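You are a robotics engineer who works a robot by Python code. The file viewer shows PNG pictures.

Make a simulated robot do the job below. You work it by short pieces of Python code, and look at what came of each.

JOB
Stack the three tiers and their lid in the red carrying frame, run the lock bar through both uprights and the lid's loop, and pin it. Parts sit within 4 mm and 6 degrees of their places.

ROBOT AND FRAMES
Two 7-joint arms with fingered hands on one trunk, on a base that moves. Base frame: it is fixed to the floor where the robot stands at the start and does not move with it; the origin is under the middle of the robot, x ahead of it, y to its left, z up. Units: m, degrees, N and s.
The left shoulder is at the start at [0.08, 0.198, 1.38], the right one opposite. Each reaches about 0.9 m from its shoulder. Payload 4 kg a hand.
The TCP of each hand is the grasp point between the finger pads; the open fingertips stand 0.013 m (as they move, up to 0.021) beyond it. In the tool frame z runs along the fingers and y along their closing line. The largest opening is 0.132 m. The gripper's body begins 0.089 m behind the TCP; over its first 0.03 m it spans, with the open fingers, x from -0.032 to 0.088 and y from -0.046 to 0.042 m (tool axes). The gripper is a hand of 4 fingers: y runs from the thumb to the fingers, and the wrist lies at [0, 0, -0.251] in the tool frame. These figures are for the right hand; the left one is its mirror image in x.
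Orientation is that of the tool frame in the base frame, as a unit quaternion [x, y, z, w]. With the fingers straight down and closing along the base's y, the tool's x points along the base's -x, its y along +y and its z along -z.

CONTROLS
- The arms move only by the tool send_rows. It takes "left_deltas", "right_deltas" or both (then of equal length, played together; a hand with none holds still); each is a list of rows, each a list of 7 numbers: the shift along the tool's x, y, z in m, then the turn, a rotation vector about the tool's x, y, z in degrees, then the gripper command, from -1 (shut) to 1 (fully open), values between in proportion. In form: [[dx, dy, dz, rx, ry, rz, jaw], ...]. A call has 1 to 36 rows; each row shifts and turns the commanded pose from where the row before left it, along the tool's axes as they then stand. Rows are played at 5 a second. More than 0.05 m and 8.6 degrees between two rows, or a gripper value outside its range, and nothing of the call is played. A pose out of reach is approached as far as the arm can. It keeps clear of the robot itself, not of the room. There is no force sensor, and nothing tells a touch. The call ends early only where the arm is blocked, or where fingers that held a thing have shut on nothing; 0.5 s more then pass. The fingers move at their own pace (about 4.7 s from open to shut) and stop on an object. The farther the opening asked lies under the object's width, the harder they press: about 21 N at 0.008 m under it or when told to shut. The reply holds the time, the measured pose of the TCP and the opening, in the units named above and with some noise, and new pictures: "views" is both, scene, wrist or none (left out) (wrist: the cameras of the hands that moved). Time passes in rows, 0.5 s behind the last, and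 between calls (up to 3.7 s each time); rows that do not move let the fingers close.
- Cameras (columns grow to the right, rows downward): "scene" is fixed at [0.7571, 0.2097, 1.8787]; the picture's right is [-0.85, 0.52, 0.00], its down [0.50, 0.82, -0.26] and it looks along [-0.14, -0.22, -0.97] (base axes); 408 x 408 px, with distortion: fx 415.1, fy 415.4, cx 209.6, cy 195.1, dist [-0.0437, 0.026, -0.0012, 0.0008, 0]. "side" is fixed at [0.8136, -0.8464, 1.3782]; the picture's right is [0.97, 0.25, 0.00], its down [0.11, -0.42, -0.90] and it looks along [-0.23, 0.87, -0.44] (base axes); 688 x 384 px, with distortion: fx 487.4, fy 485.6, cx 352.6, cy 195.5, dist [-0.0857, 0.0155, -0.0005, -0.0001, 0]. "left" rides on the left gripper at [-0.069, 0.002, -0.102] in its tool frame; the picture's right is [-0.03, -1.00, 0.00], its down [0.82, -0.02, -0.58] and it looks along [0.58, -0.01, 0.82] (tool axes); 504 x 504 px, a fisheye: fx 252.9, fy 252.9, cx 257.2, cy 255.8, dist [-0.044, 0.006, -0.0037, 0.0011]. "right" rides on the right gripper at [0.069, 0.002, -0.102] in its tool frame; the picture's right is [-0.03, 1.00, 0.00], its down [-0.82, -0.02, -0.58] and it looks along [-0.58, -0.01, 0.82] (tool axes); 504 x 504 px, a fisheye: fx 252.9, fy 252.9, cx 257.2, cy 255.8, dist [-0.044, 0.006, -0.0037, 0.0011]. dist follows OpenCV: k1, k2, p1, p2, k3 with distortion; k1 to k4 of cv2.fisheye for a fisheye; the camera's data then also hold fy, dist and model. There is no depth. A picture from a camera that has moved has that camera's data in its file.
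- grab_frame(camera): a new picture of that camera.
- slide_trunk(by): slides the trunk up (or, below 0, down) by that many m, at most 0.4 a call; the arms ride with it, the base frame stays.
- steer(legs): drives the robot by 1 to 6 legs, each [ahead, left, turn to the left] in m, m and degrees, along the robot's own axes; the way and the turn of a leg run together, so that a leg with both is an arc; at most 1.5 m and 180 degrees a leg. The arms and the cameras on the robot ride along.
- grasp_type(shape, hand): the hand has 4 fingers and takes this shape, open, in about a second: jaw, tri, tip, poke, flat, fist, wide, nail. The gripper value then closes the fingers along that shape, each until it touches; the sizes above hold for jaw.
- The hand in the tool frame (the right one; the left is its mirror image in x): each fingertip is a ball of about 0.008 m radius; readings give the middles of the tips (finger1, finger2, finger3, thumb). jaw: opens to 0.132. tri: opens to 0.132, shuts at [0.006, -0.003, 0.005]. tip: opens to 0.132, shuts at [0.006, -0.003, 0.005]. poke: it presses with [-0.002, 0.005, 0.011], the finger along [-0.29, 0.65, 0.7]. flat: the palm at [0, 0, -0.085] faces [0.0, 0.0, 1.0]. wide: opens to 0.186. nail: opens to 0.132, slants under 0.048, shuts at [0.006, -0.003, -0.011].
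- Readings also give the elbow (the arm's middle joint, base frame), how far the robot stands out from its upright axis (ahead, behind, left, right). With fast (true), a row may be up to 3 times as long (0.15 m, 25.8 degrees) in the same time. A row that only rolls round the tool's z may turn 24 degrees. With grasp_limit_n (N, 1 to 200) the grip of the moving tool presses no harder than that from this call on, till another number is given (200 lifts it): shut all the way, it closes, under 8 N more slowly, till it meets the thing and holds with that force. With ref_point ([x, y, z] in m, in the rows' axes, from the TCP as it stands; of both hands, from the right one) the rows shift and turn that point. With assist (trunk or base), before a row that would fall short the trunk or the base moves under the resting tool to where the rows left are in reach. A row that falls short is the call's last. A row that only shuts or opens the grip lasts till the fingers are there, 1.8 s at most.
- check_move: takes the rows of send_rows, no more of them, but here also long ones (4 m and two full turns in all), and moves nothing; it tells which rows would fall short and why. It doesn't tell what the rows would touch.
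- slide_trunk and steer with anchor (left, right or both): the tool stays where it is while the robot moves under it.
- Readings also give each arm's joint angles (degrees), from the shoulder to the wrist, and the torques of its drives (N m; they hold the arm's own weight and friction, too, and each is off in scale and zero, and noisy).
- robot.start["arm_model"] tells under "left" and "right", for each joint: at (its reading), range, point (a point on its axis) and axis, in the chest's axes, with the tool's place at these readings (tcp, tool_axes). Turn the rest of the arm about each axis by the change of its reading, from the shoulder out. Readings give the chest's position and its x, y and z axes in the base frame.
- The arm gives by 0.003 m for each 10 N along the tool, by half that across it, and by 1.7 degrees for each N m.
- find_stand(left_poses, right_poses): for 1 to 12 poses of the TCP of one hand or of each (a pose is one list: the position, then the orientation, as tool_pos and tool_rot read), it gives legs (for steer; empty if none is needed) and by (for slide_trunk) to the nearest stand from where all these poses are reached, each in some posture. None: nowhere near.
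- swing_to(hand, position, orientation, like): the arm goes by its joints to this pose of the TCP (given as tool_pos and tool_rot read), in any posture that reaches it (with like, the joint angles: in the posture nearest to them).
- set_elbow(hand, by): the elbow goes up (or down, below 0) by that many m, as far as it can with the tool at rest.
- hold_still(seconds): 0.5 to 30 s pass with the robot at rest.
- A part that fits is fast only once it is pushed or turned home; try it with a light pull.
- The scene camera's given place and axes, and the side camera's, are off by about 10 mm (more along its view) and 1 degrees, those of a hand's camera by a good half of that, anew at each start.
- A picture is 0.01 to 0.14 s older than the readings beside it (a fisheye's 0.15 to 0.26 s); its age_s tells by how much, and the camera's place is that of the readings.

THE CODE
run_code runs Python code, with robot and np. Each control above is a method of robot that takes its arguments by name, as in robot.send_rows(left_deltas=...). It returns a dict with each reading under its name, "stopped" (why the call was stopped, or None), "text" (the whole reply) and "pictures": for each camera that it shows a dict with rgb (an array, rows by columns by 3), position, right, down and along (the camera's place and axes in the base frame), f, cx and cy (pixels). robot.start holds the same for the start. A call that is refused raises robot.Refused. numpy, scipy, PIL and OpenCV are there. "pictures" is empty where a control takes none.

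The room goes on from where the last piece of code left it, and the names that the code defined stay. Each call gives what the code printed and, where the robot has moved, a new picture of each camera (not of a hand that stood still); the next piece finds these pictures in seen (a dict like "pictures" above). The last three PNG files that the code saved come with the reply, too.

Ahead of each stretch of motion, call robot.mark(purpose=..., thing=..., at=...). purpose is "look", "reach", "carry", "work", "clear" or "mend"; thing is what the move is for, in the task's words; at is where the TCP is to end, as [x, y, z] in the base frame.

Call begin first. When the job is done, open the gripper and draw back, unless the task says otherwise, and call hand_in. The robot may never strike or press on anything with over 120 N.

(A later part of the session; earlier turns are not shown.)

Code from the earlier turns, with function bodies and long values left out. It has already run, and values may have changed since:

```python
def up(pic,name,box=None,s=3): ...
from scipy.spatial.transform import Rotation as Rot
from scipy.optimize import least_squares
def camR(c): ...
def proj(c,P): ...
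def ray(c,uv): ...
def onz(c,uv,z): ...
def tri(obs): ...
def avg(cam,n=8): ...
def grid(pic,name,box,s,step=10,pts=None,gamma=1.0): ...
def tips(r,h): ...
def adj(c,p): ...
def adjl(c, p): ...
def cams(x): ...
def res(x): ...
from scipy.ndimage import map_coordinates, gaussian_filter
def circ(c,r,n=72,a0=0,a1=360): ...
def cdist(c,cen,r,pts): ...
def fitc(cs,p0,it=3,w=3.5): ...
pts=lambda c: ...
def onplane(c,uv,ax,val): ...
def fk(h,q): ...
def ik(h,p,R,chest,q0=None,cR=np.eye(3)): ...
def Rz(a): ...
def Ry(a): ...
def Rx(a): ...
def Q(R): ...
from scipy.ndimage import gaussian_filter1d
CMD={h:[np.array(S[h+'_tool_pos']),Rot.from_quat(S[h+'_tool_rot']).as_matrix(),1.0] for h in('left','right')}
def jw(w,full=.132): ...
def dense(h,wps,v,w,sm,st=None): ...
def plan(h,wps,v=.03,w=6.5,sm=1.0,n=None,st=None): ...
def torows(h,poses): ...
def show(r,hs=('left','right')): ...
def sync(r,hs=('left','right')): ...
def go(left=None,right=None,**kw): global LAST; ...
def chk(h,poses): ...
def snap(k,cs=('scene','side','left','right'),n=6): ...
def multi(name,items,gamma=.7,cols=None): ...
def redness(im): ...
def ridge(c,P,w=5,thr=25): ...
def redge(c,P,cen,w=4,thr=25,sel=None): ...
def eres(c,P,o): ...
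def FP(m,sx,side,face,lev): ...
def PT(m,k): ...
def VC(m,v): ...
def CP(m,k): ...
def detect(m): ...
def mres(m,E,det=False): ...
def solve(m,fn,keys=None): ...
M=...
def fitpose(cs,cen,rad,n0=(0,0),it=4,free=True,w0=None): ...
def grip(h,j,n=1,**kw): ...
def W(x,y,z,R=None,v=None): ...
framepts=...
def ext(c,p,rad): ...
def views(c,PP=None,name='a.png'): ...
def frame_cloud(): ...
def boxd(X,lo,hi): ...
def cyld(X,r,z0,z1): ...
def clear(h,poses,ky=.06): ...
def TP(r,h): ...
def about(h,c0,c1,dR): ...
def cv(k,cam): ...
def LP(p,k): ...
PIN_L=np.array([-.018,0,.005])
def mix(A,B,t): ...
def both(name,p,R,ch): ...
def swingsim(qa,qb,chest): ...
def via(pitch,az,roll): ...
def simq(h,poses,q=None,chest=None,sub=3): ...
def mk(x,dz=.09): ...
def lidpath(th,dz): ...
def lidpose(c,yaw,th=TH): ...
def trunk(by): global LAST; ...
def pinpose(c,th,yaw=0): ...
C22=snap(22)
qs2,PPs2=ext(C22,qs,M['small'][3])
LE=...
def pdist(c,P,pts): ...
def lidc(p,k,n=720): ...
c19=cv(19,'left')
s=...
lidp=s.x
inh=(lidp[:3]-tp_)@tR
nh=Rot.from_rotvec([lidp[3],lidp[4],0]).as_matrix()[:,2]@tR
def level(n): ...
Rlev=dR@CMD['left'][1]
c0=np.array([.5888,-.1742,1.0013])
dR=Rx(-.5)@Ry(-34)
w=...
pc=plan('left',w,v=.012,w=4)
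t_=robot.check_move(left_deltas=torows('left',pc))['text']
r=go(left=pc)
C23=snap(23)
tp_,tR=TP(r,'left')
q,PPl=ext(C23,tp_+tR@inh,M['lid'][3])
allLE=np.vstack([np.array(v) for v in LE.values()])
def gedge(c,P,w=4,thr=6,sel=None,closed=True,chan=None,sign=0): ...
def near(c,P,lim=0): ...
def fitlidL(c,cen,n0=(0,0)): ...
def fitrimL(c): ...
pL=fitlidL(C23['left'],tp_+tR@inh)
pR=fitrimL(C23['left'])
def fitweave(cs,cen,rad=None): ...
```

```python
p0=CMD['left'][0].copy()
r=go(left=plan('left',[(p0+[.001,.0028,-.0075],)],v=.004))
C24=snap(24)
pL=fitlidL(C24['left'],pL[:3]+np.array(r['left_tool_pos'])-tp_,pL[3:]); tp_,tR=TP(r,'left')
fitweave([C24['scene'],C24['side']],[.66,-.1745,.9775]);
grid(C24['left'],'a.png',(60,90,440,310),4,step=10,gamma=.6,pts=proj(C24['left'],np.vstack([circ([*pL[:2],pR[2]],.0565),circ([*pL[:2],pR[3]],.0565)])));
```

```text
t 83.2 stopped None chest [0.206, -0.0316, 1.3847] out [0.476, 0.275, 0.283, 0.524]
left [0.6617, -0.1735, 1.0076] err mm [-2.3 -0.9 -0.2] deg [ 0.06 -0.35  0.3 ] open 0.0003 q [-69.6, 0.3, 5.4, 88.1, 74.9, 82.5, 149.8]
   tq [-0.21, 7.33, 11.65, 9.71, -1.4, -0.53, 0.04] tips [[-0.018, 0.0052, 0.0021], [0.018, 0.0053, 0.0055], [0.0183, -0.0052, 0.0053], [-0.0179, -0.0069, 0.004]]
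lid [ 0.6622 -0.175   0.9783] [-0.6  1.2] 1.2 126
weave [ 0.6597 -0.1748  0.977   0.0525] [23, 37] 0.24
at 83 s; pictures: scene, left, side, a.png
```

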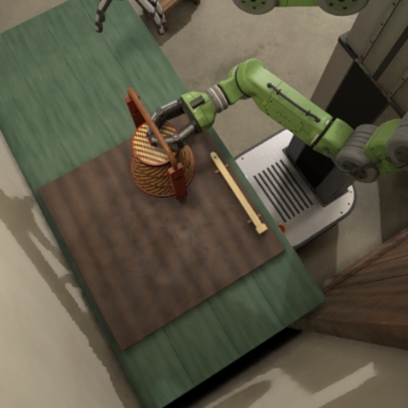

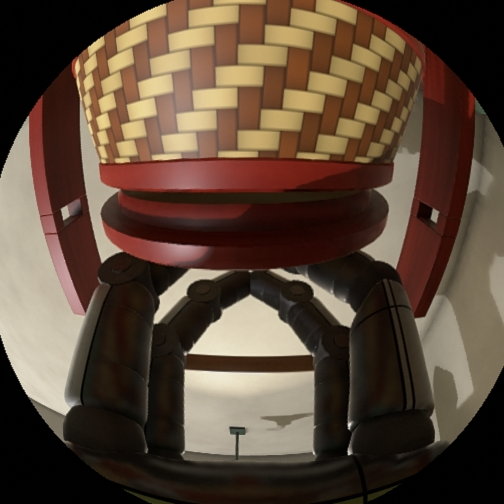

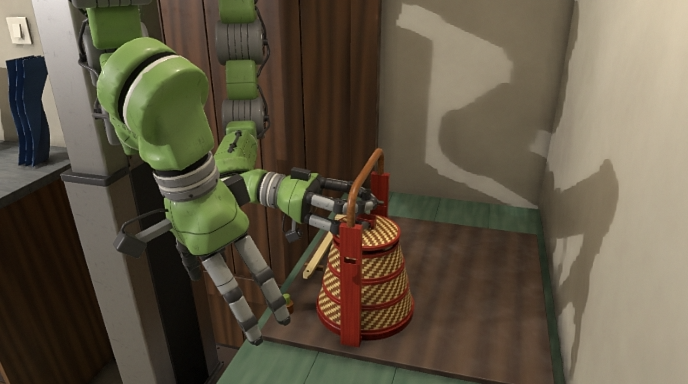

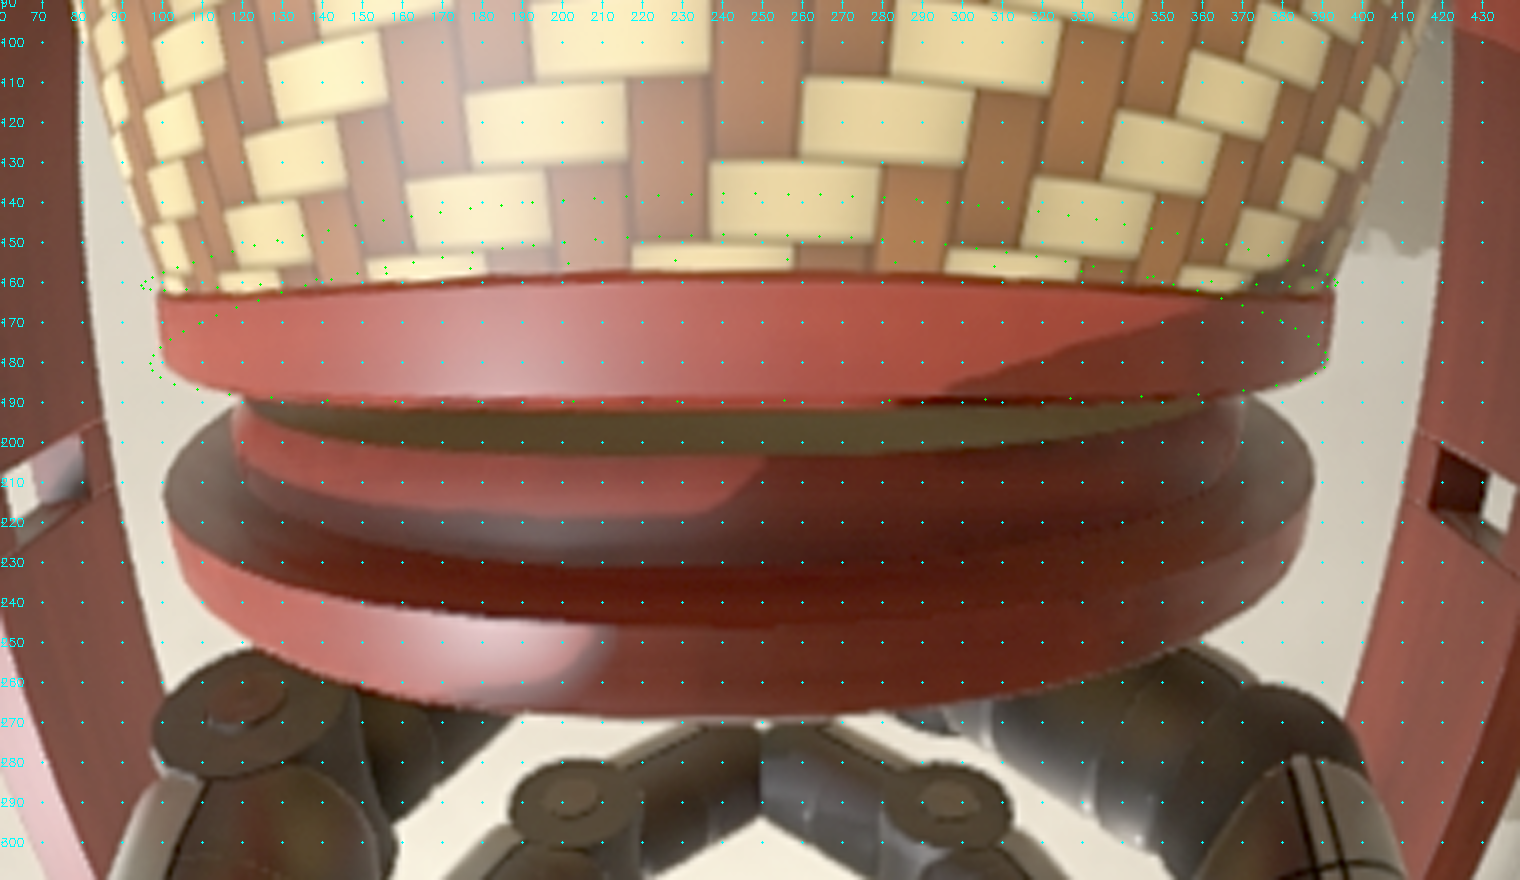

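```python
def lidtex(c,cen,yaw=0):
    g=np.arange(-.048,.0481,.001); X,Y=np.meshgrid(g,g); rr=np.hypot(X,Y)
    P=np.stack([X,Y,.0068*(1-(rr/.052)**2)],-1).reshape(-1,3)@Rz(yaw).T+cen; uv=proj(c,P)
    v=np.stack([map_coordinates(c['rgb'][...,k].astype(float),[uv[:,1],uv[:,0]],order=3) for k in range(3)],-1).reshape(*X.shape,3)
    sm_=gaussian_filter(v,(2,2,0)); ok=(rr<.048)&(rr>.02)&(sm_[...,1]-sm_[...,2]>22)&(sm_[...,0]-2*sm_[...,1]+sm_[...,2]<12)
    G=v[...,1]; return (G-gaussian_filter(G,6))*ok,X,Y
def stripe(c,cen):
    G,X,Y=lidtex(c,np.array(cen)); F=np.abs(np.fft.fftshift(np.fft.fft2(G,(2048,2048)))); f=np.fft.fftshift(np.fft.fftfreq(2048))
    F[np.hypot(*np.meshgrid(f,f))<.05]=0; i,j=np.unravel_index(F.argmax(),F.shape); return np.degrees(np.arctan2(f[i],f[j]))%180,1/np.hypot(f[i],f[j])
print(stripe(cv(0,'scene'),[.7505,-.0109,.8248]),stripe(cv(0,'side'),[.7505,-.0109,.8248]),stripe(cv(19,'left'),[.7502,-.0105,.8255]))
print(stripe(C24['scene'],[.6597,-.1748,.977]),stripe(C24['side'],[.6597,-.1748,.977]),stripe(C23['scene'],[.659,-.1769,.985]))
E_=onz(cv(18,'left'),[(247.3,16.5),(268.3,16.5),(247.5,40.8),(267.3,41)],.8475); print(E_, np.degrees(np.arctan2(*(E_[1]-E_[0]+E_[3]-E_[2])[1::-1])),np.degrees(np.arctan2(*(E_[0]-E_[2]+E_[1]-E_[3])[1::-1]))-90)
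```

```text
(np.float64(114.15551164528938), np.float64(11.325292710429697)) (np.float64(114.41746574877949), np.float64(11.44062668021345)) (np.float64(114.2571503856897), np.float64(11.52582516532394))
(np.float64(40.255100794543495), np.float64(11.408629836909624)) (np.float64(40.08821182749401), np.float64(11.272161181051688)) (np.float64(40.255100794543495), np.float64(11.408629836909624))
[[ 0.7471  0.0058  0.8475]
 [ 0.7631  0.0003  0.8475]
 [ 0.7372 -0.0209  0.8475]
 [ 0.7535 -0.0268  0.8475]] -19.509919160379514 -19.95284405901775
at 83 s; pictures: none, as the robot has not moved
```

```python
c0=np.array([.6607,-.1748,.977])
pc=plan('left',[about('left',c0,c0+[0,.0005,-.002],Rz(3.3))],v=.003,w=2); chk('left',pc)
r=go(left=pc)
C25=snap(25); tp_,tR=TP(r,'left')
w_=fitweave([C25['scene'],C25['side']],[.66,-.1745,.975]); print(stripe(C25['scene'],w_[:3]))
grid(C25['left'],'a.png',(60,130,440,290),4,step=10,gamma=.6);
```

```text
4 rows: every row is in reach
left fingertips at the last pose, as now bent (base frame): [[0.662, -0.177, 0.988], [0.669, -0.177, 1.024], [0.668, -0.167, 1.024], [0.663, -0.165, 0.988]]
t 84.5 stopped None chest [0.206, -0.0315, 1.3847] out [0.476, 0.275, 0.283, 0.524]
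left [0.6617, -0.1711, 1.0055] err mm [-2.1  0.9 -0.3] deg [ 0.32 -0.18 -0.17] open 0.0003 q [-70.2, 2.3, 5.1, 85.8, 72.7, 87.0, 149.0]
   tq [-0.14, 7.94, 12.12, 9.43, -1.38, -0.57, 0.03] tips [[-0.018, 0.0052, 0.0021], [0.018, 0.0053, 0.0055], [0.0183, -0.0052, 0.0053], [-0.0179, -0.0069, 0.004]]
weave [ 0.6592 -0.1733  0.9744  0.0523] [23, 37] 0.22
(np.float64(43.41514560694949), np.float64(11.44348389043006))
at 84 s; pictures: scene, side, a.png
```

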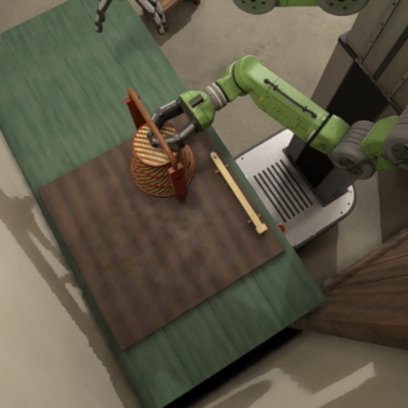

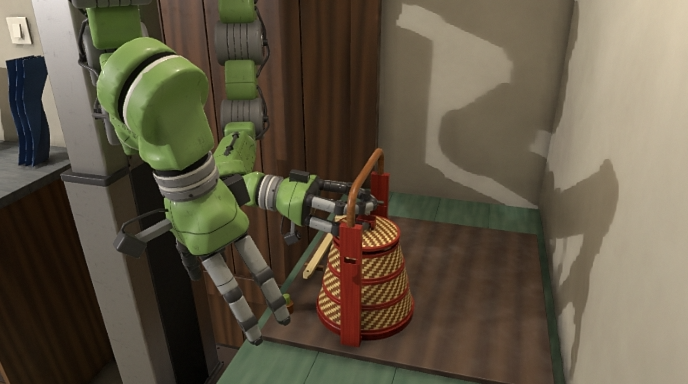

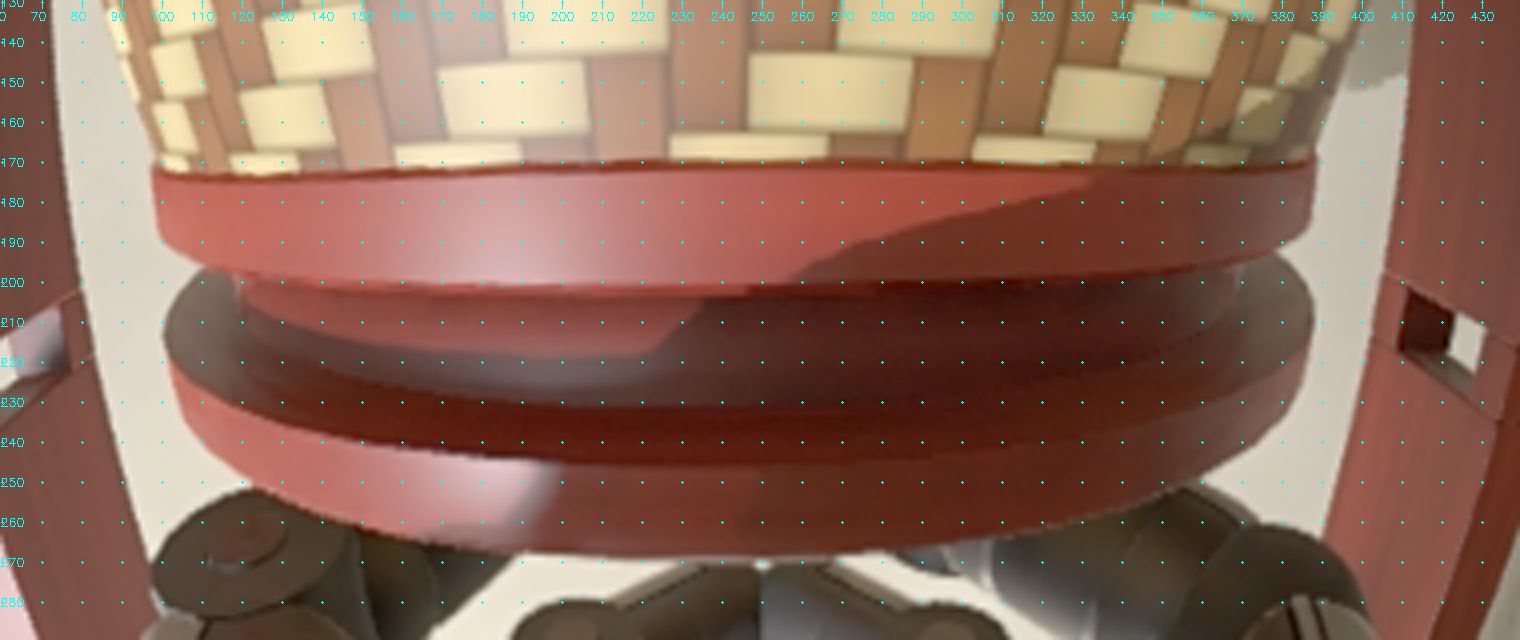

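```python
p0=CMD['left'][0].copy(); R0=CMD['left'][1]
r=go(left=[(p0+[.0002,-.0007,-.001],R0,-1),(p0+[.0003,-.0009,-.003],R0,-1),(p0+[.0003,-.0009,-.0052],R0,-1),(p0+[.0003,-.0009,-.0068],R0,-1)])
C26=snap(26); tp_,tR=TP(r,'left')
w_=fitweave([C26['scene'],C26['side']],[.66,-.1745,.969]); print(stripe(C26['scene'],w_[:3]))
grid(C26['left'],'a.png',(60,150,440,290),4,step=10,gamma=.6);
multi('b.png',[(C26['side'],(310,200,420,285),6,None,0),(C26['right'],(265,295,365,385),6,None,0)])
```

```text
t 85.7 stopped None chest [0.206, -0.0316, 1.3847] out [0.476, 0.275, 0.283, 0.524]
left [0.6608, -0.1717, 0.9998] err mm [-3.3  1.2  0.8] deg [ 0.32 -0.18 -0.17] open 0.0003 q [-70.1, 2.7, 4.6, 84.8, 72.5, 86.7, 150.3]
   tq [-0.59, 7.94, 11.84, 9.36, -1.39, -0.43, 0.0] tips [[-0.018, 0.0052, 0.0021], [0.018, 0.0053, 0.0055], [0.0183, -0.0052, 0.0053], [-0.0179, -0.0069, 0.004]]
weave [ 0.6598 -0.173   0.9683  0.0528] [16, 37] 0.25
(np.float64(43.19600488379939), np.float64(11.397141225770655))
at 86 s; pictures: scene, left, side, a.png, b.png
```

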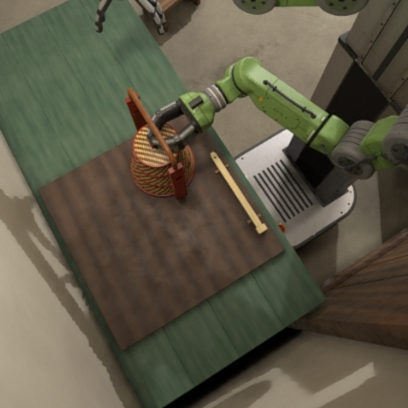

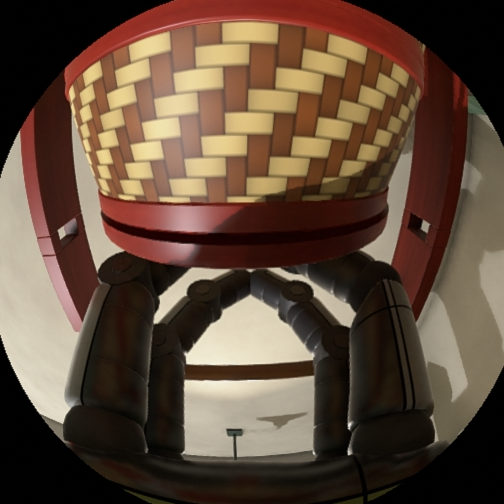

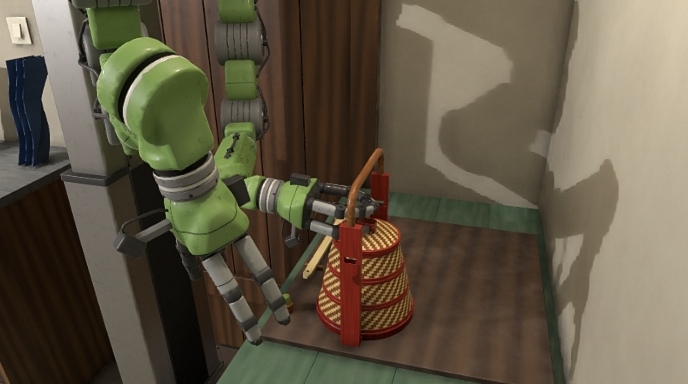

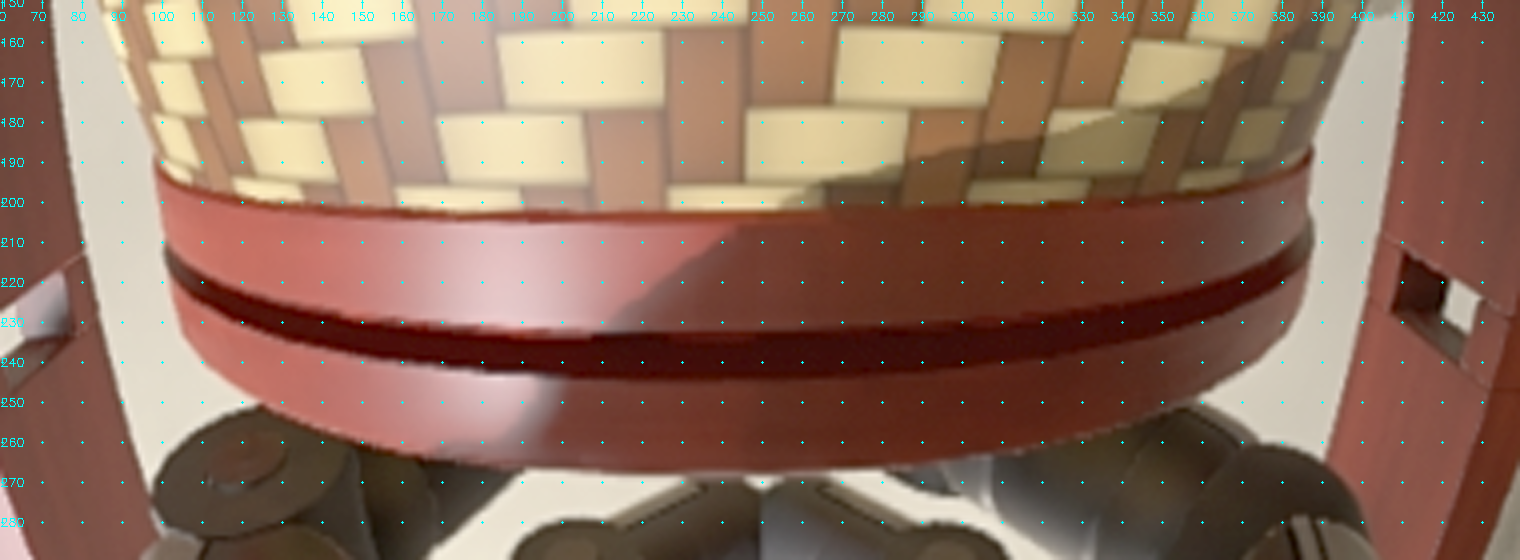

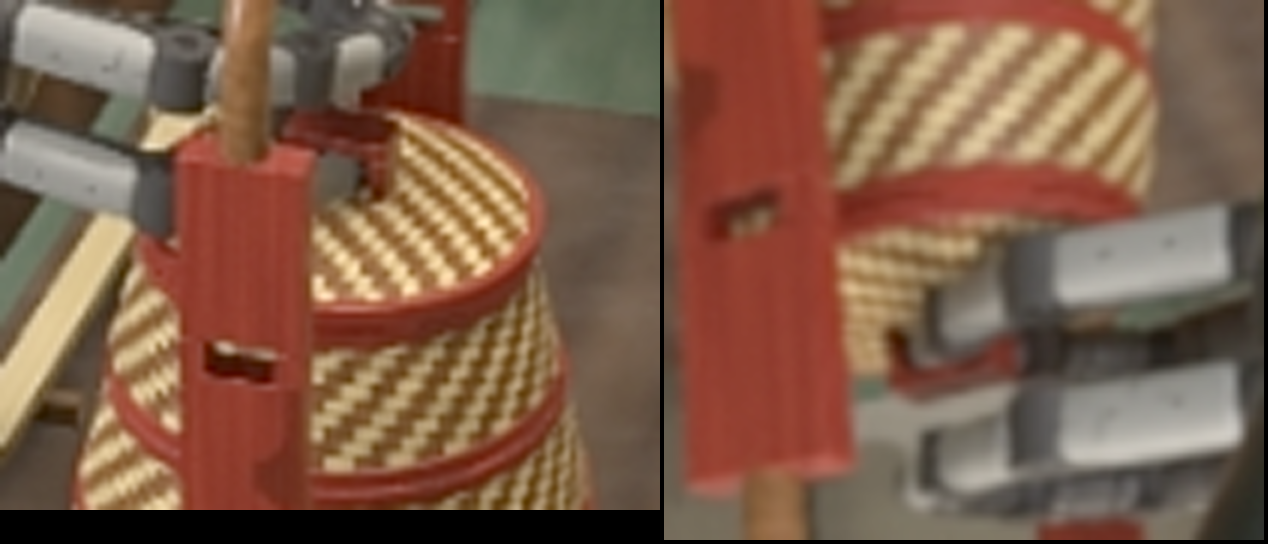

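```python
p0=CMD['left'][0].copy(); R0=CMD['left'][1]
robot.mark(purpose='clear',thing='lid',at=[.58,-.16,1.03])
p1=p0+[0,-.0004,-.0008]
r=go(left=[(p1,R0,-1),(p1,R0,jw(.016)),(p1,R0,jw(.032))])
C27=snap(27); tp_,tR=TP(r,'left')
w_=fitweave([C27['scene'],C27['side']],[.66,-.1745,.968]); print(stripe(C27['scene'],w_[:3]))
grid(C27['left'],'a.png',(60,150,440,310),4,step=10,gamma=.6);
multi('b.png',[(C27['side'],(310,200,420,285),6,None,0),(C27['right'],(265,295,365,385),6,None,0)])
```

```text
t 88.4 stopped None chest [0.2058, -0.0316, 1.3847] out [0.474, 0.275, 0.283, 0.524]
left [0.6602, -0.1724, 0.9984] err mm [-3.9  0.9  0.2] deg [ 0.23 -0.26 -0.25] open 0.0276 q [-70.1, 3.0, 4.5, 84.4, 72.4, 86.7, 150.5]
   tq [-0.58, 6.33, 10.52, 8.65, -0.7, -0.15, -0.04] tips [[-0.0178, 0.0203, 0.0033], [0.0187, 0.0145, 0.0034], [0.0183, -0.0149, 0.0026], [-0.0187, -0.0184, 0.0029]]
weave [ 0.6626 -0.1756  0.9678  0.0525] [18, 36] 0.21
(np.float64(39.40066066347944), np.float64(11.303881209054856))
at 88 s; pictures: scene, left, side, a.png, b.png
```

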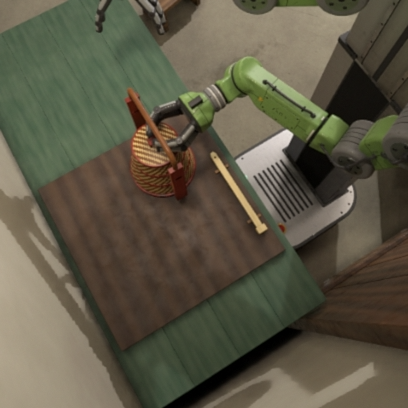

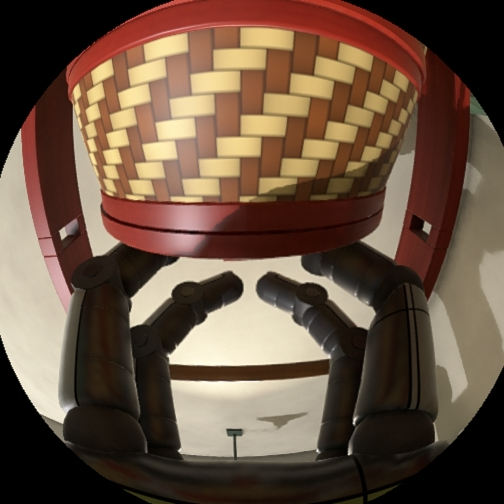

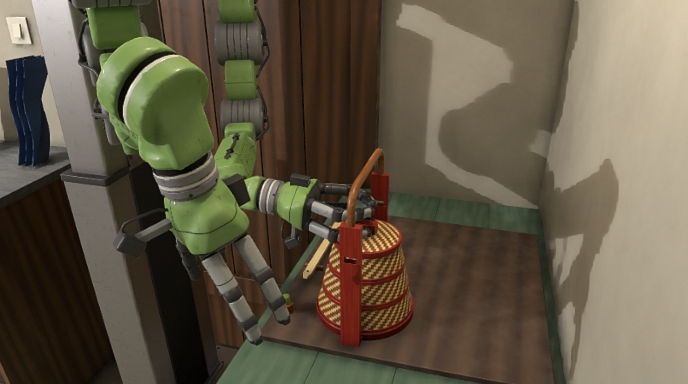

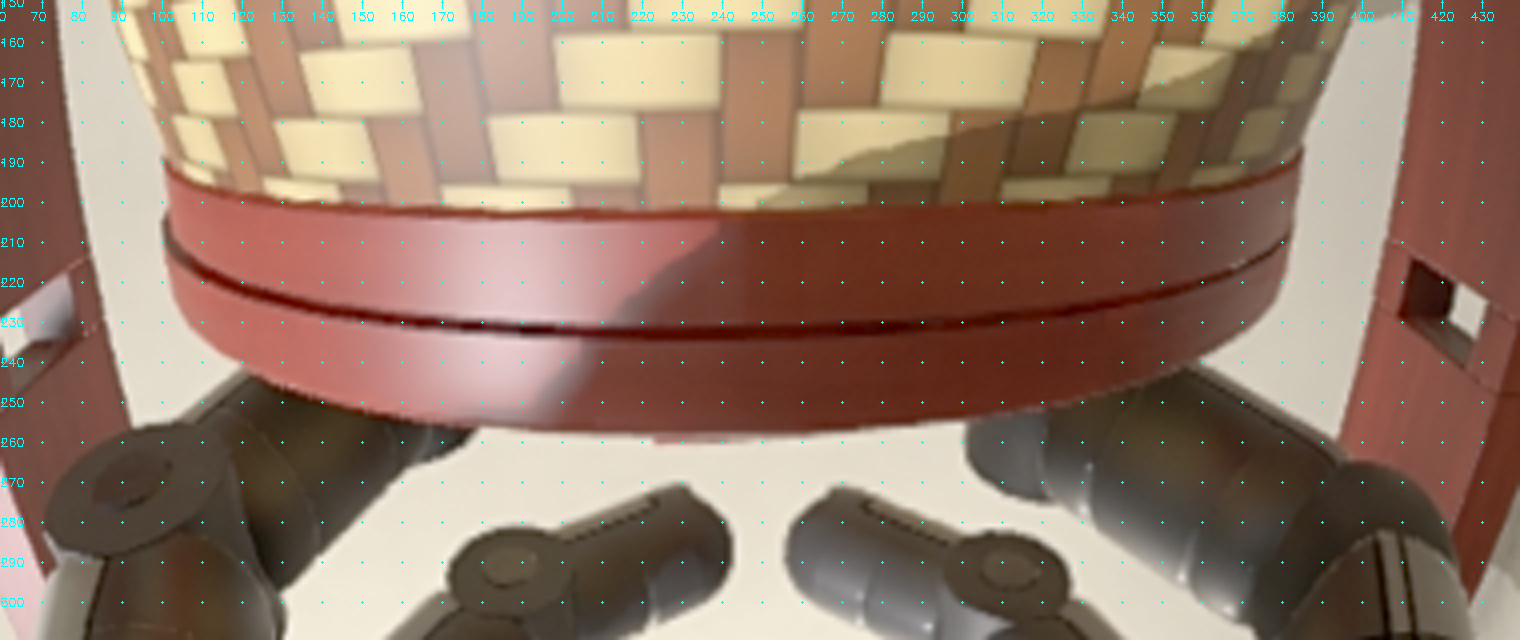

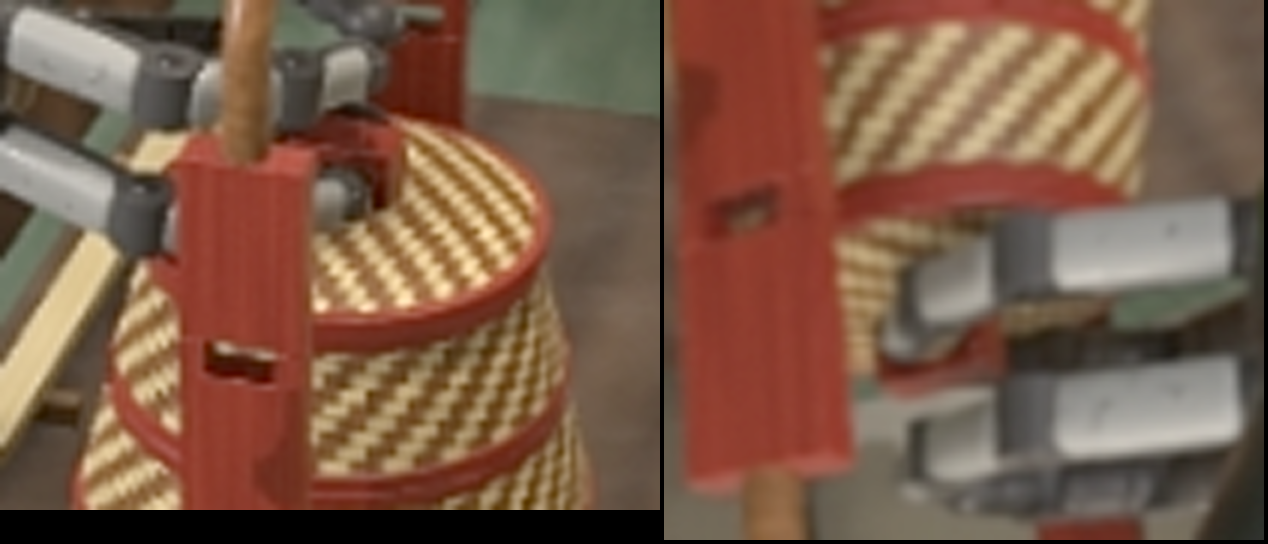

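```python
c0=np.array([.6626,-.1756,.968])
pc=plan('left',[about('left',c0,c0+[-.0020,.0006,0],Rz(4.2))],v=.002,w=1.5)
robot.mark(purpose='mend',thing='lid',at=pc[-1][0].round(3).tolist())
r=go(left=pc)
C28=snap(28); tp_,tR=TP(r,'left')
w_=fitweave([C28['scene'],C28['side']],[.661,-.1745,.968]); print(stripe(C28['scene'],w_[:3]),stripe(C28['side'],w_[:3]))
grid(C28['left'],'a.png',(60,150,440,310),4,step=10,gamma=.6);
multi('b.png',[(C28['side'],(310,200,420,340),5,None,0),(C28['right'],(255,235,365,385),5,None,0)])
```

```text
t 89.9 stopped None chest [0.2057, -0.0315, 1.3847] out [0.477, 0.275, 0.282, 0.524]
left [0.6601, -0.1718, 0.9987] err mm [-1.9  0.8  0.5] deg [ 0.33 -0.07 -0.06] open 0.0324 q [-71.1, 6.0, 4.2, 81.0, 69.5, 93.2, 149.2]
   tq [-1.04, 7.67, 10.1, 7.65, -0.73, -0.17, 0.07] tips [[-0.0183, 0.0258, 0.0049], [0.0183, 0.0226, 0.0042], [0.0183, -0.023, 0.0054], [-0.0187, -0.0226, 0.0057]]
weave [ 0.6631 -0.1756  0.9677  0.0522] [18, 37] 0.19
(np.float64(39.40066066347944), np.float64(11.303881209054856)) (np.float64(39.55966796899449), np.float64(11.441519328494778))
at 90 s; pictures: scene, left, side, a.png, b.png
```

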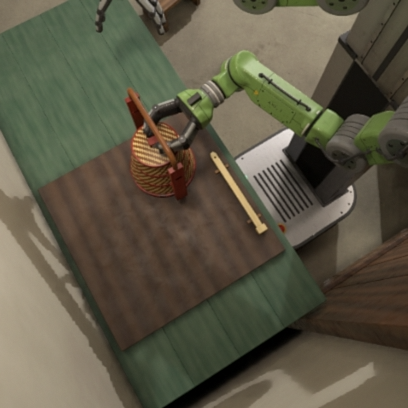

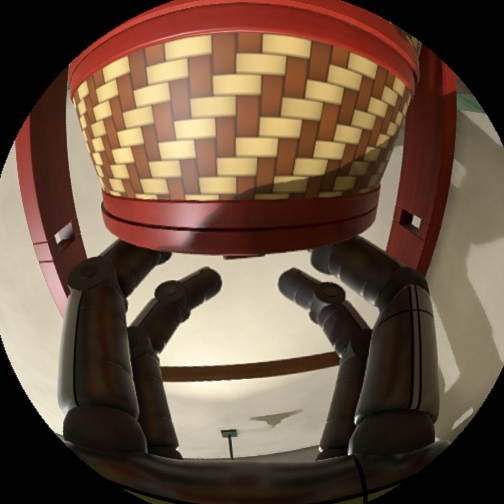

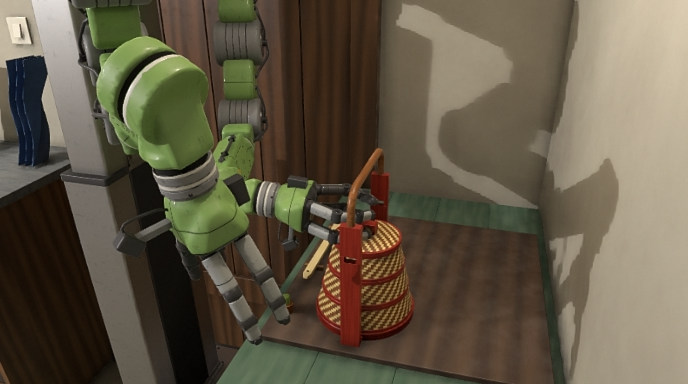

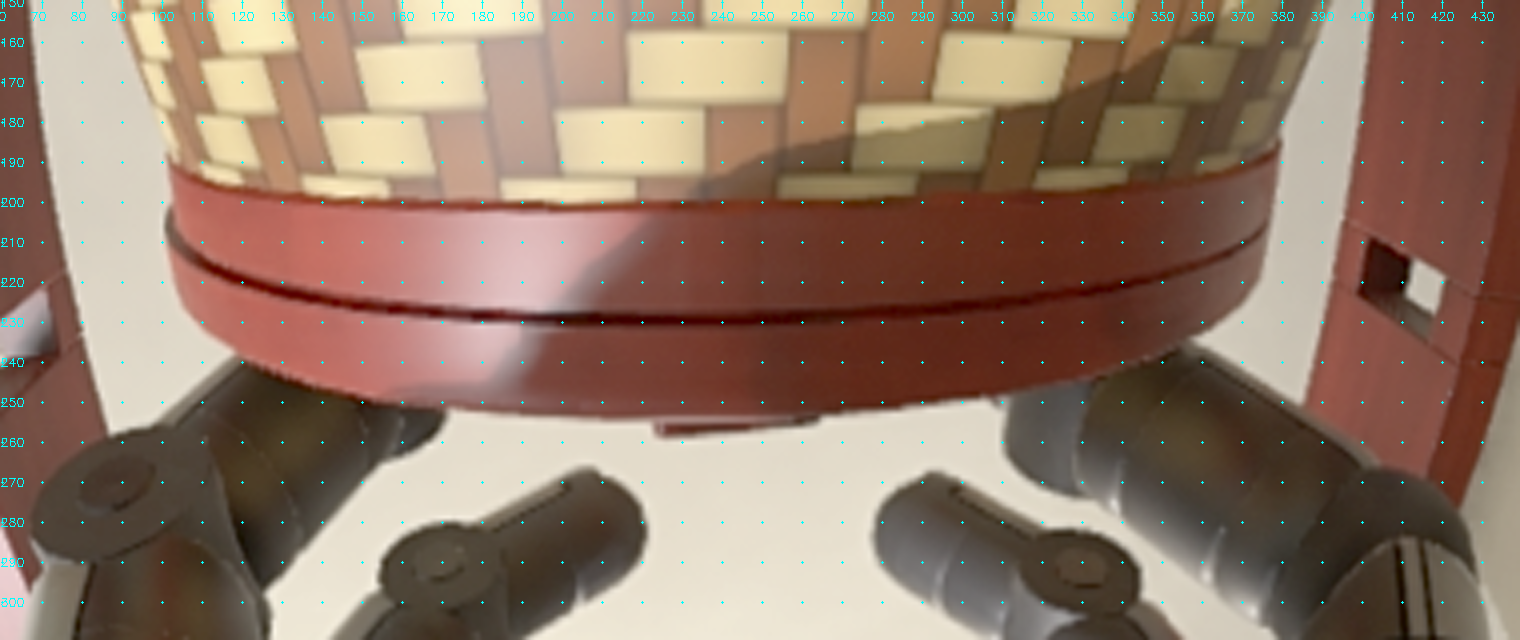

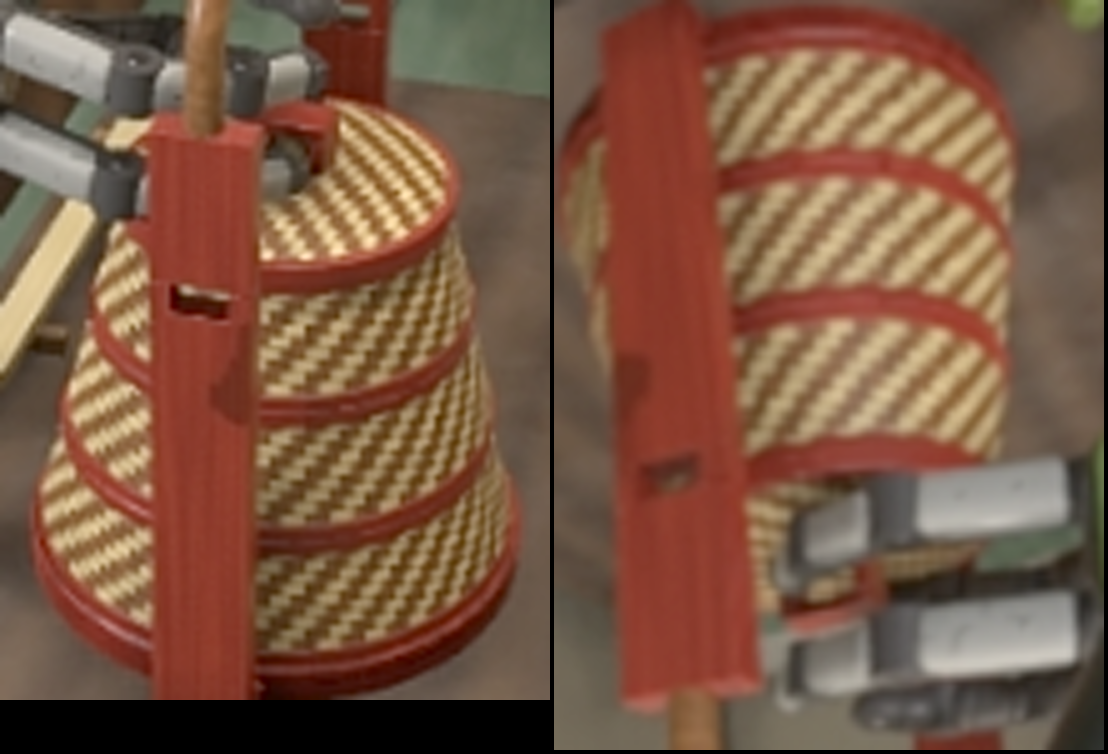

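```python
e=onplane(C28['left'],[(223,258.6),(264,255.8)],0,.6495); print(e)
pin_=tp_+tR@PIN_L; print(pin_)
tgt=np.array([.6635,e[:,1].mean()-.0011,e[:,2].mean()-.0019-.001]); print(tgt)
A=about('left',pin_,pin_+[0,0,.005],Rz(-2)); B=about('left',pin_,tgt,Rz(-10.5))
robot.mark(purpose='mend',thing='lid',at=B[0].round(3).tolist())
r=go(left=plan('left',[A,B],v=.004,w=4))
C29=snap(29); tp_,tR=TP(r,'left'); print(tp_+tR@PIN_L)
w_=fitweave([C29['scene'],C29['side']],[.663,-.1755,.968]); print(stripe(C29['scene'],w_[:3]))
multi('a.png',[(C29['left'],(150,180,350,310),4),(C29['right'],(280,320,340,380),8,None,0)],gamma=.6)
```

```text
[[ 0.6495 -0.1821  0.9923]
 [ 0.6495 -0.1651  0.9919]]
[ 0.6629 -0.1714  0.9802]
[ 0.6635 -0.1747  0.9892]
t 91.6 stopped None chest [0.206, -0.0318, 1.3847] out [0.476, 0.275, 0.283, 0.524]
left [0.6596, -0.1773, 1.0074] err mm [-2.8 -1.6  0.2] deg [ 0.09 -0.11 -0.03] open 0.0329 q [-69.1, -1.7, 5.8, 90.0, 77.2, 78.1, 150.4]
   tq [-0.09, 6.61, 11.66, 9.84, -1.18, -0.46, -0.01] tips [[-0.0183, 0.024, 0.0058], [0.0181, 0.0239, 0.0049], [0.0177, -0.0236, 0.0049], [-0.0187, -0.0226, 0.0057]]
[ 0.6624 -0.1775  0.9889]
weave [ 0.6623 -0.1755  0.9677  0.0528] [19, 42] 0.23
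(np.float64(39.155434122613116), np.float64(11.343518867484153))
at 92 s; pictures: scene, left, side, a.png
```

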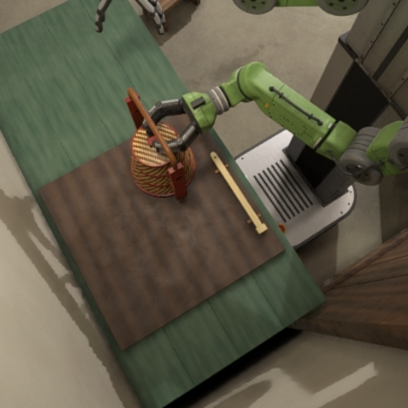

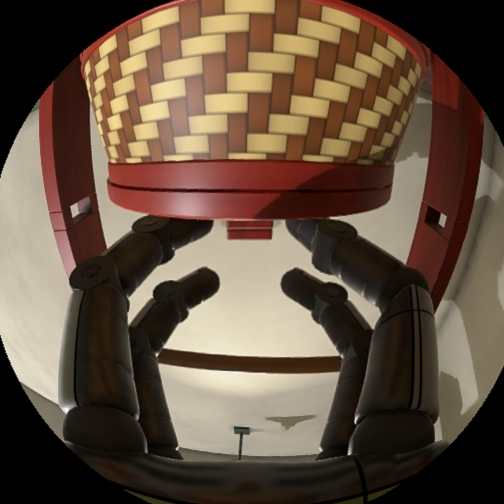

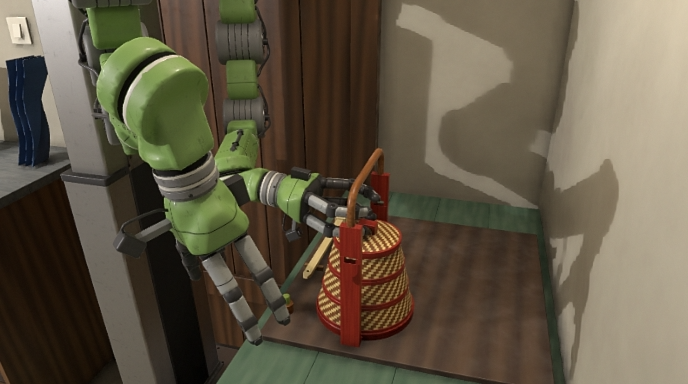

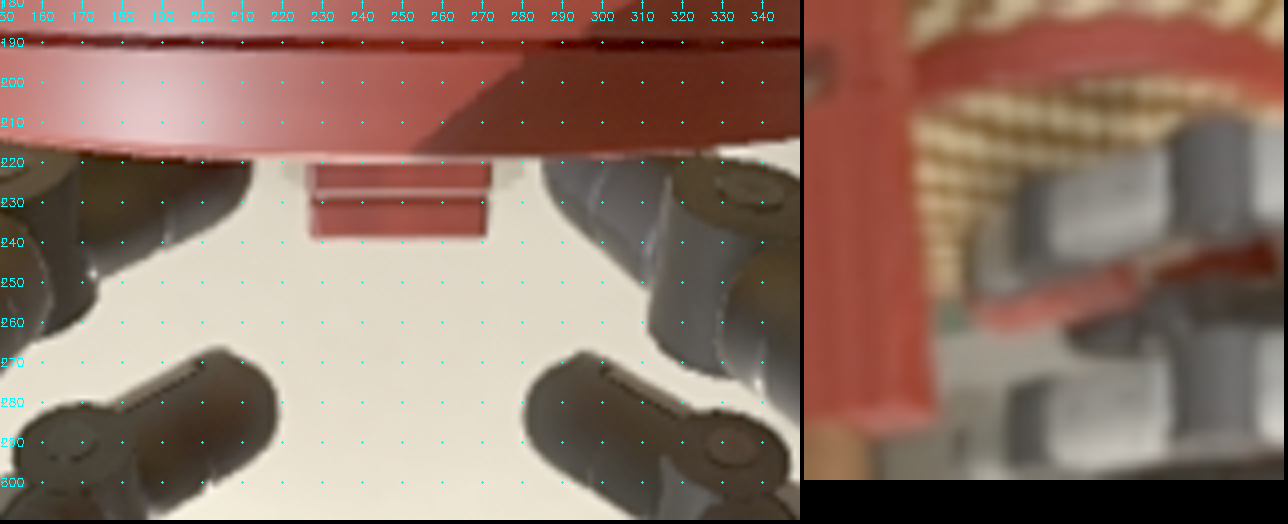

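```python
p0=CMD['left'][0].copy(); R0=CMD['left'][1]; p1=p0+[0,0,-.0013]
r=go(left=[(p1,R0,-1)]*3,grasp_limit_n=5)
c=snap(30,n=4); w_=fitweave([c['scene'],c['side']],[.663,-.1755,.968]); st_=stripe(c['scene'],w_[:3]); print(st_)
multi('a.png',[(c['left'],(80,150,420,310),3),(c['right'],(280,320,340,380),8,None,0)],gamma=.6)
```

```text
t 92.6 stopped None chest [0.2059, -0.0315, 1.3847] out [0.475, 0.275, 0.284, 0.524]
left [0.6603, -0.1749, 1.0064] err mm [-2.1  0.8  0.5] deg [ 0.08 -0.11 -0.19] open 0.0155 q [-69.0, -1.8, 5.7, 89.9, 77.2, 77.9, 150.7]
   tq [-0.44, 6.28, 11.38, 9.87, -1.23, -0.39, -0.03] tips [[-0.0182, 0.017, 0.005], [0.0177, 0.0145, 0.0053], [0.018, -0.0147, 0.0042], [-0.0187, -0.0158, 0.0048]]
weave [ 0.6621 -0.1755  0.9678  0.0529] [19, 39] 0.22
(np.float64(39.40066066347944), np.float64(11.303881209054856))
at 93 s; pictures: scene, left, side, a.png
```

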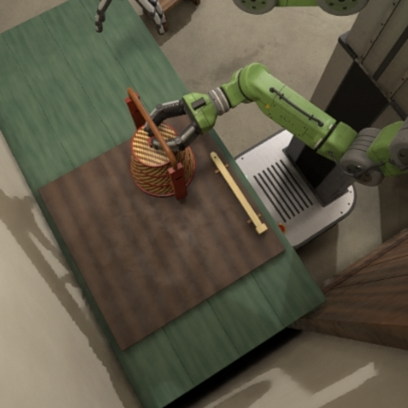

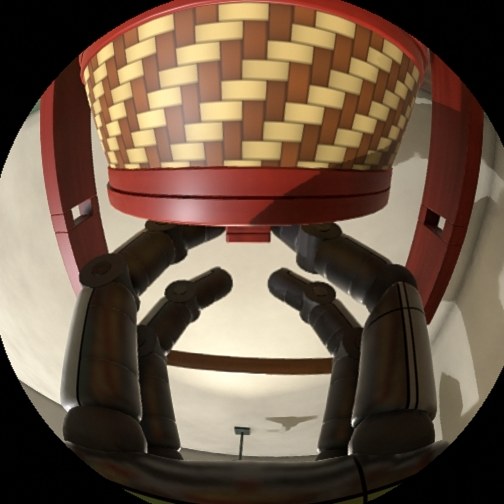

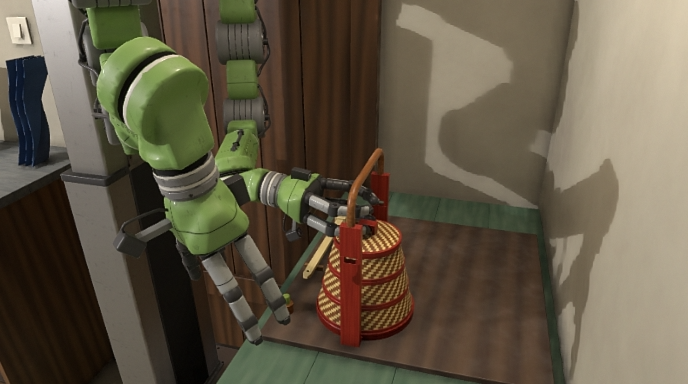

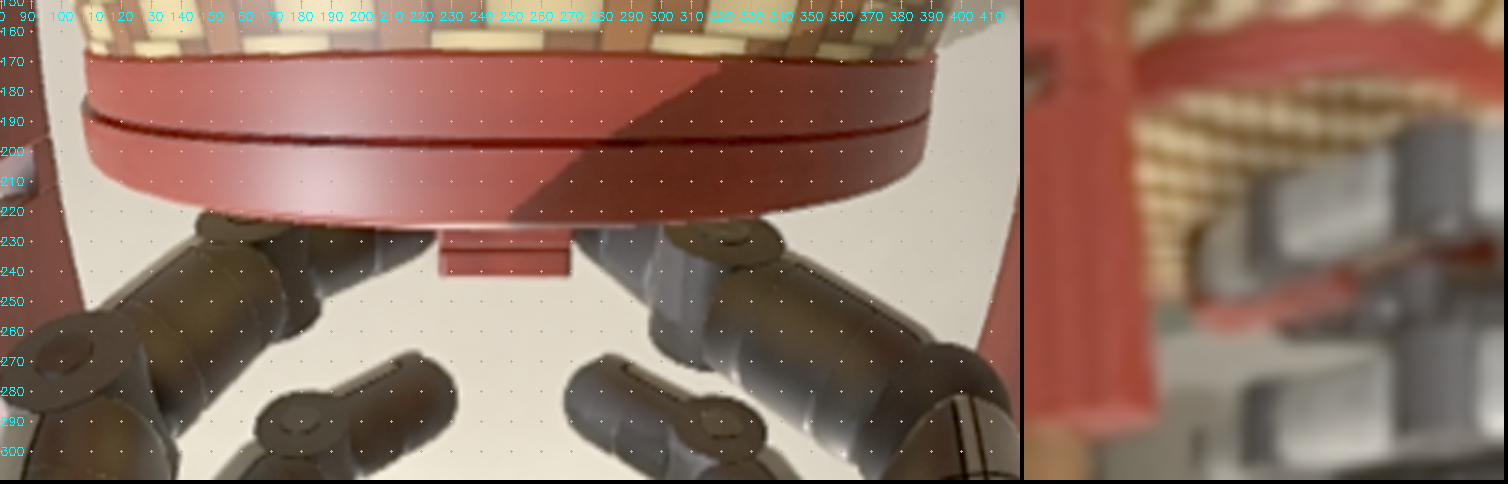

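```python
tp_,tR=TP(r,'left'); pin_=tp_+tR@PIN_L
r=go(left=plan('left',[about('left',pin_,pin_+[-.0018,.0006,0],Rz(4.1))],v=.002,w=1.5))
c=snap(31,n=6); w_=fitweave([c['scene'],c['side']],[.661,-.1745,.968]); print(stripe(c['scene'],w_[:3]),stripe(c['side'],w_[:3]))
multi('a.png',[(c['left'],(80,150,420,310),3,None,20),(c['right'],(280,320,340,380),8,None,0)],gamma=.6)
```

```text
t 94.0 stopped None chest [0.206, -0.0316, 1.3847] out [0.472, 0.275, 0.283, 0.524]
left [0.6573, -0.175, 1.0063] err mm [-3.3  0.1  0.4] deg [0.35 0.06 0.08] open 0.0104 q [-70.3, 1.0, 5.6, 87.0, 74.0, 84.7, 149.2]
   tq [-0.25, 7.67, 11.46, 9.49, -1.28, -0.48, 0.03] tips [[-0.018, 0.0161, 0.004], [0.0178, 0.0059, 0.0052], [0.0182, -0.0057, 0.0045], [-0.0186, -0.0146, 0.0046]]
weave [ 0.6608 -0.1747  0.9677  0.0528] [19, 41] 0.23
(np.float64(40.29214775562775), np.float64(11.319755515801779)) (np.float64(40.67112493280956), np.float64(11.506162721015302))
at 94 s; pictures: scene, left, side, a.png
```

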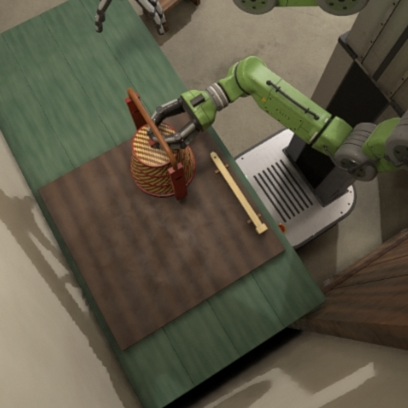

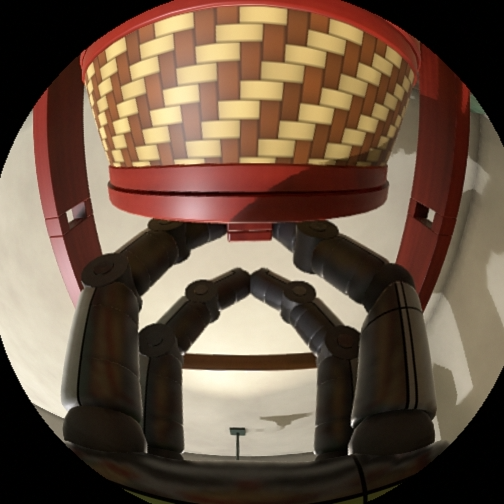

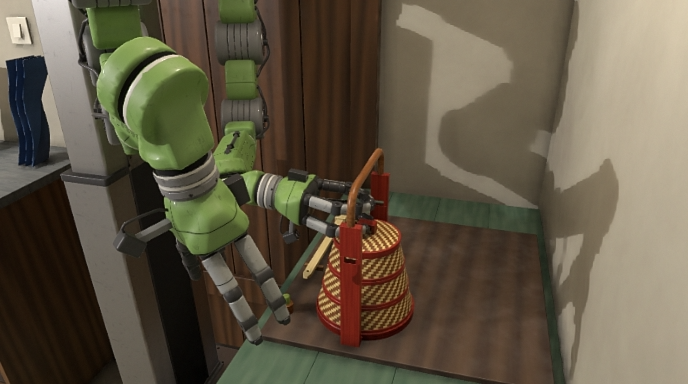

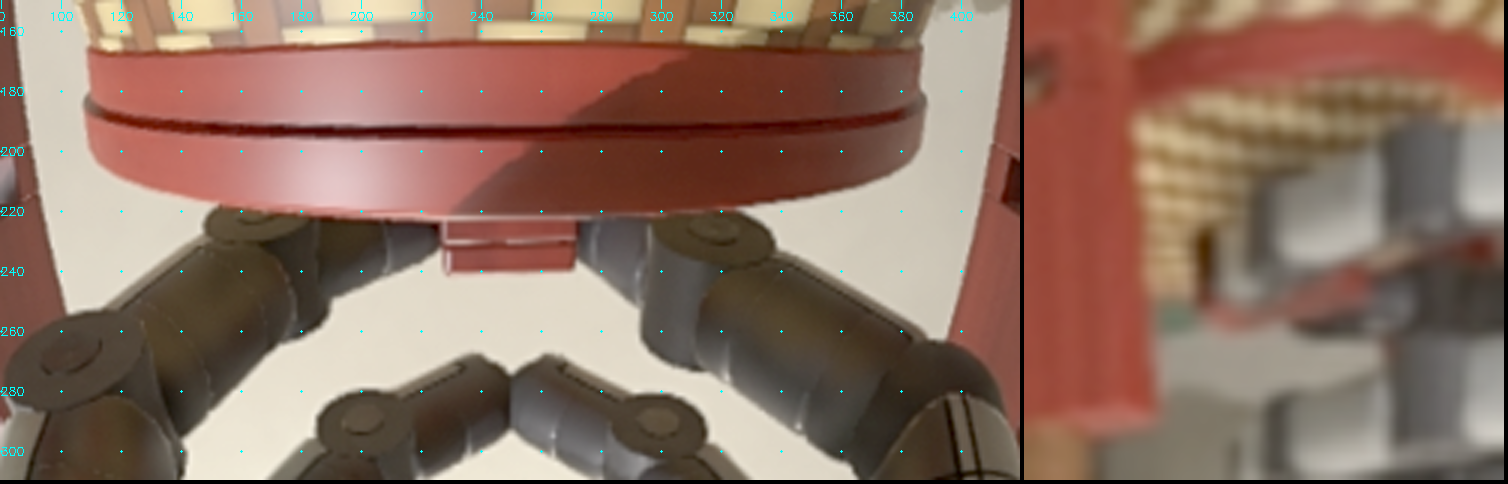

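```python
tp_,tR=TP(r,'left'); pin_=tp_+tR@PIN_L
r=go(left=plan('left',[about('left',pin_,pin_+[-.0003,-.0002,0],Rz(3.5))],v=.002,w=1.5))
c=snap(32,n=6); w_=fitweave([c['scene'],c['side']],[.661,-.1745,.968]); print(stripe(c['scene'],w_[:3]),stripe(c['side'],w_[:3]))
multi('a.png',[(c['left'],(80,150,420,310),3,None,20),(c['right'],(280,320,340,380),8,None,0)],gamma=.6)
```

```text
t 95.1 stopped None chest [0.206, -0.0318, 1.3847] out [0.472, 0.275, 0.282, 0.524]
left [0.6588, -0.1758, 1.0064] err mm [-1.6 -0.5  0.5] deg [ 0.16 -0.26 -0.08] open 0.0103 q [-71.1, 3.7, 5.2, 84.0, 71.3, 89.7, 148.7]
   tq [-0.51, 7.92, 11.27, 9.01, -1.34, -0.33, 0.01] tips [[-0.0175, 0.0161, 0.0048], [0.0178, 0.0059, 0.0052], [0.0182, -0.0057, 0.0045], [-0.0186, -0.015, 0.0053]]
weave [ 0.6611 -0.1746  0.9675  0.053 ] [16, 39] 0.2
(np.float64(44.10482628978892), np.float64(11.31232768388241)) (np.float64(44.54528113830686), np.float64(11.492929220049328))
at 95 s; pictures: scene, left, side, a.png
```

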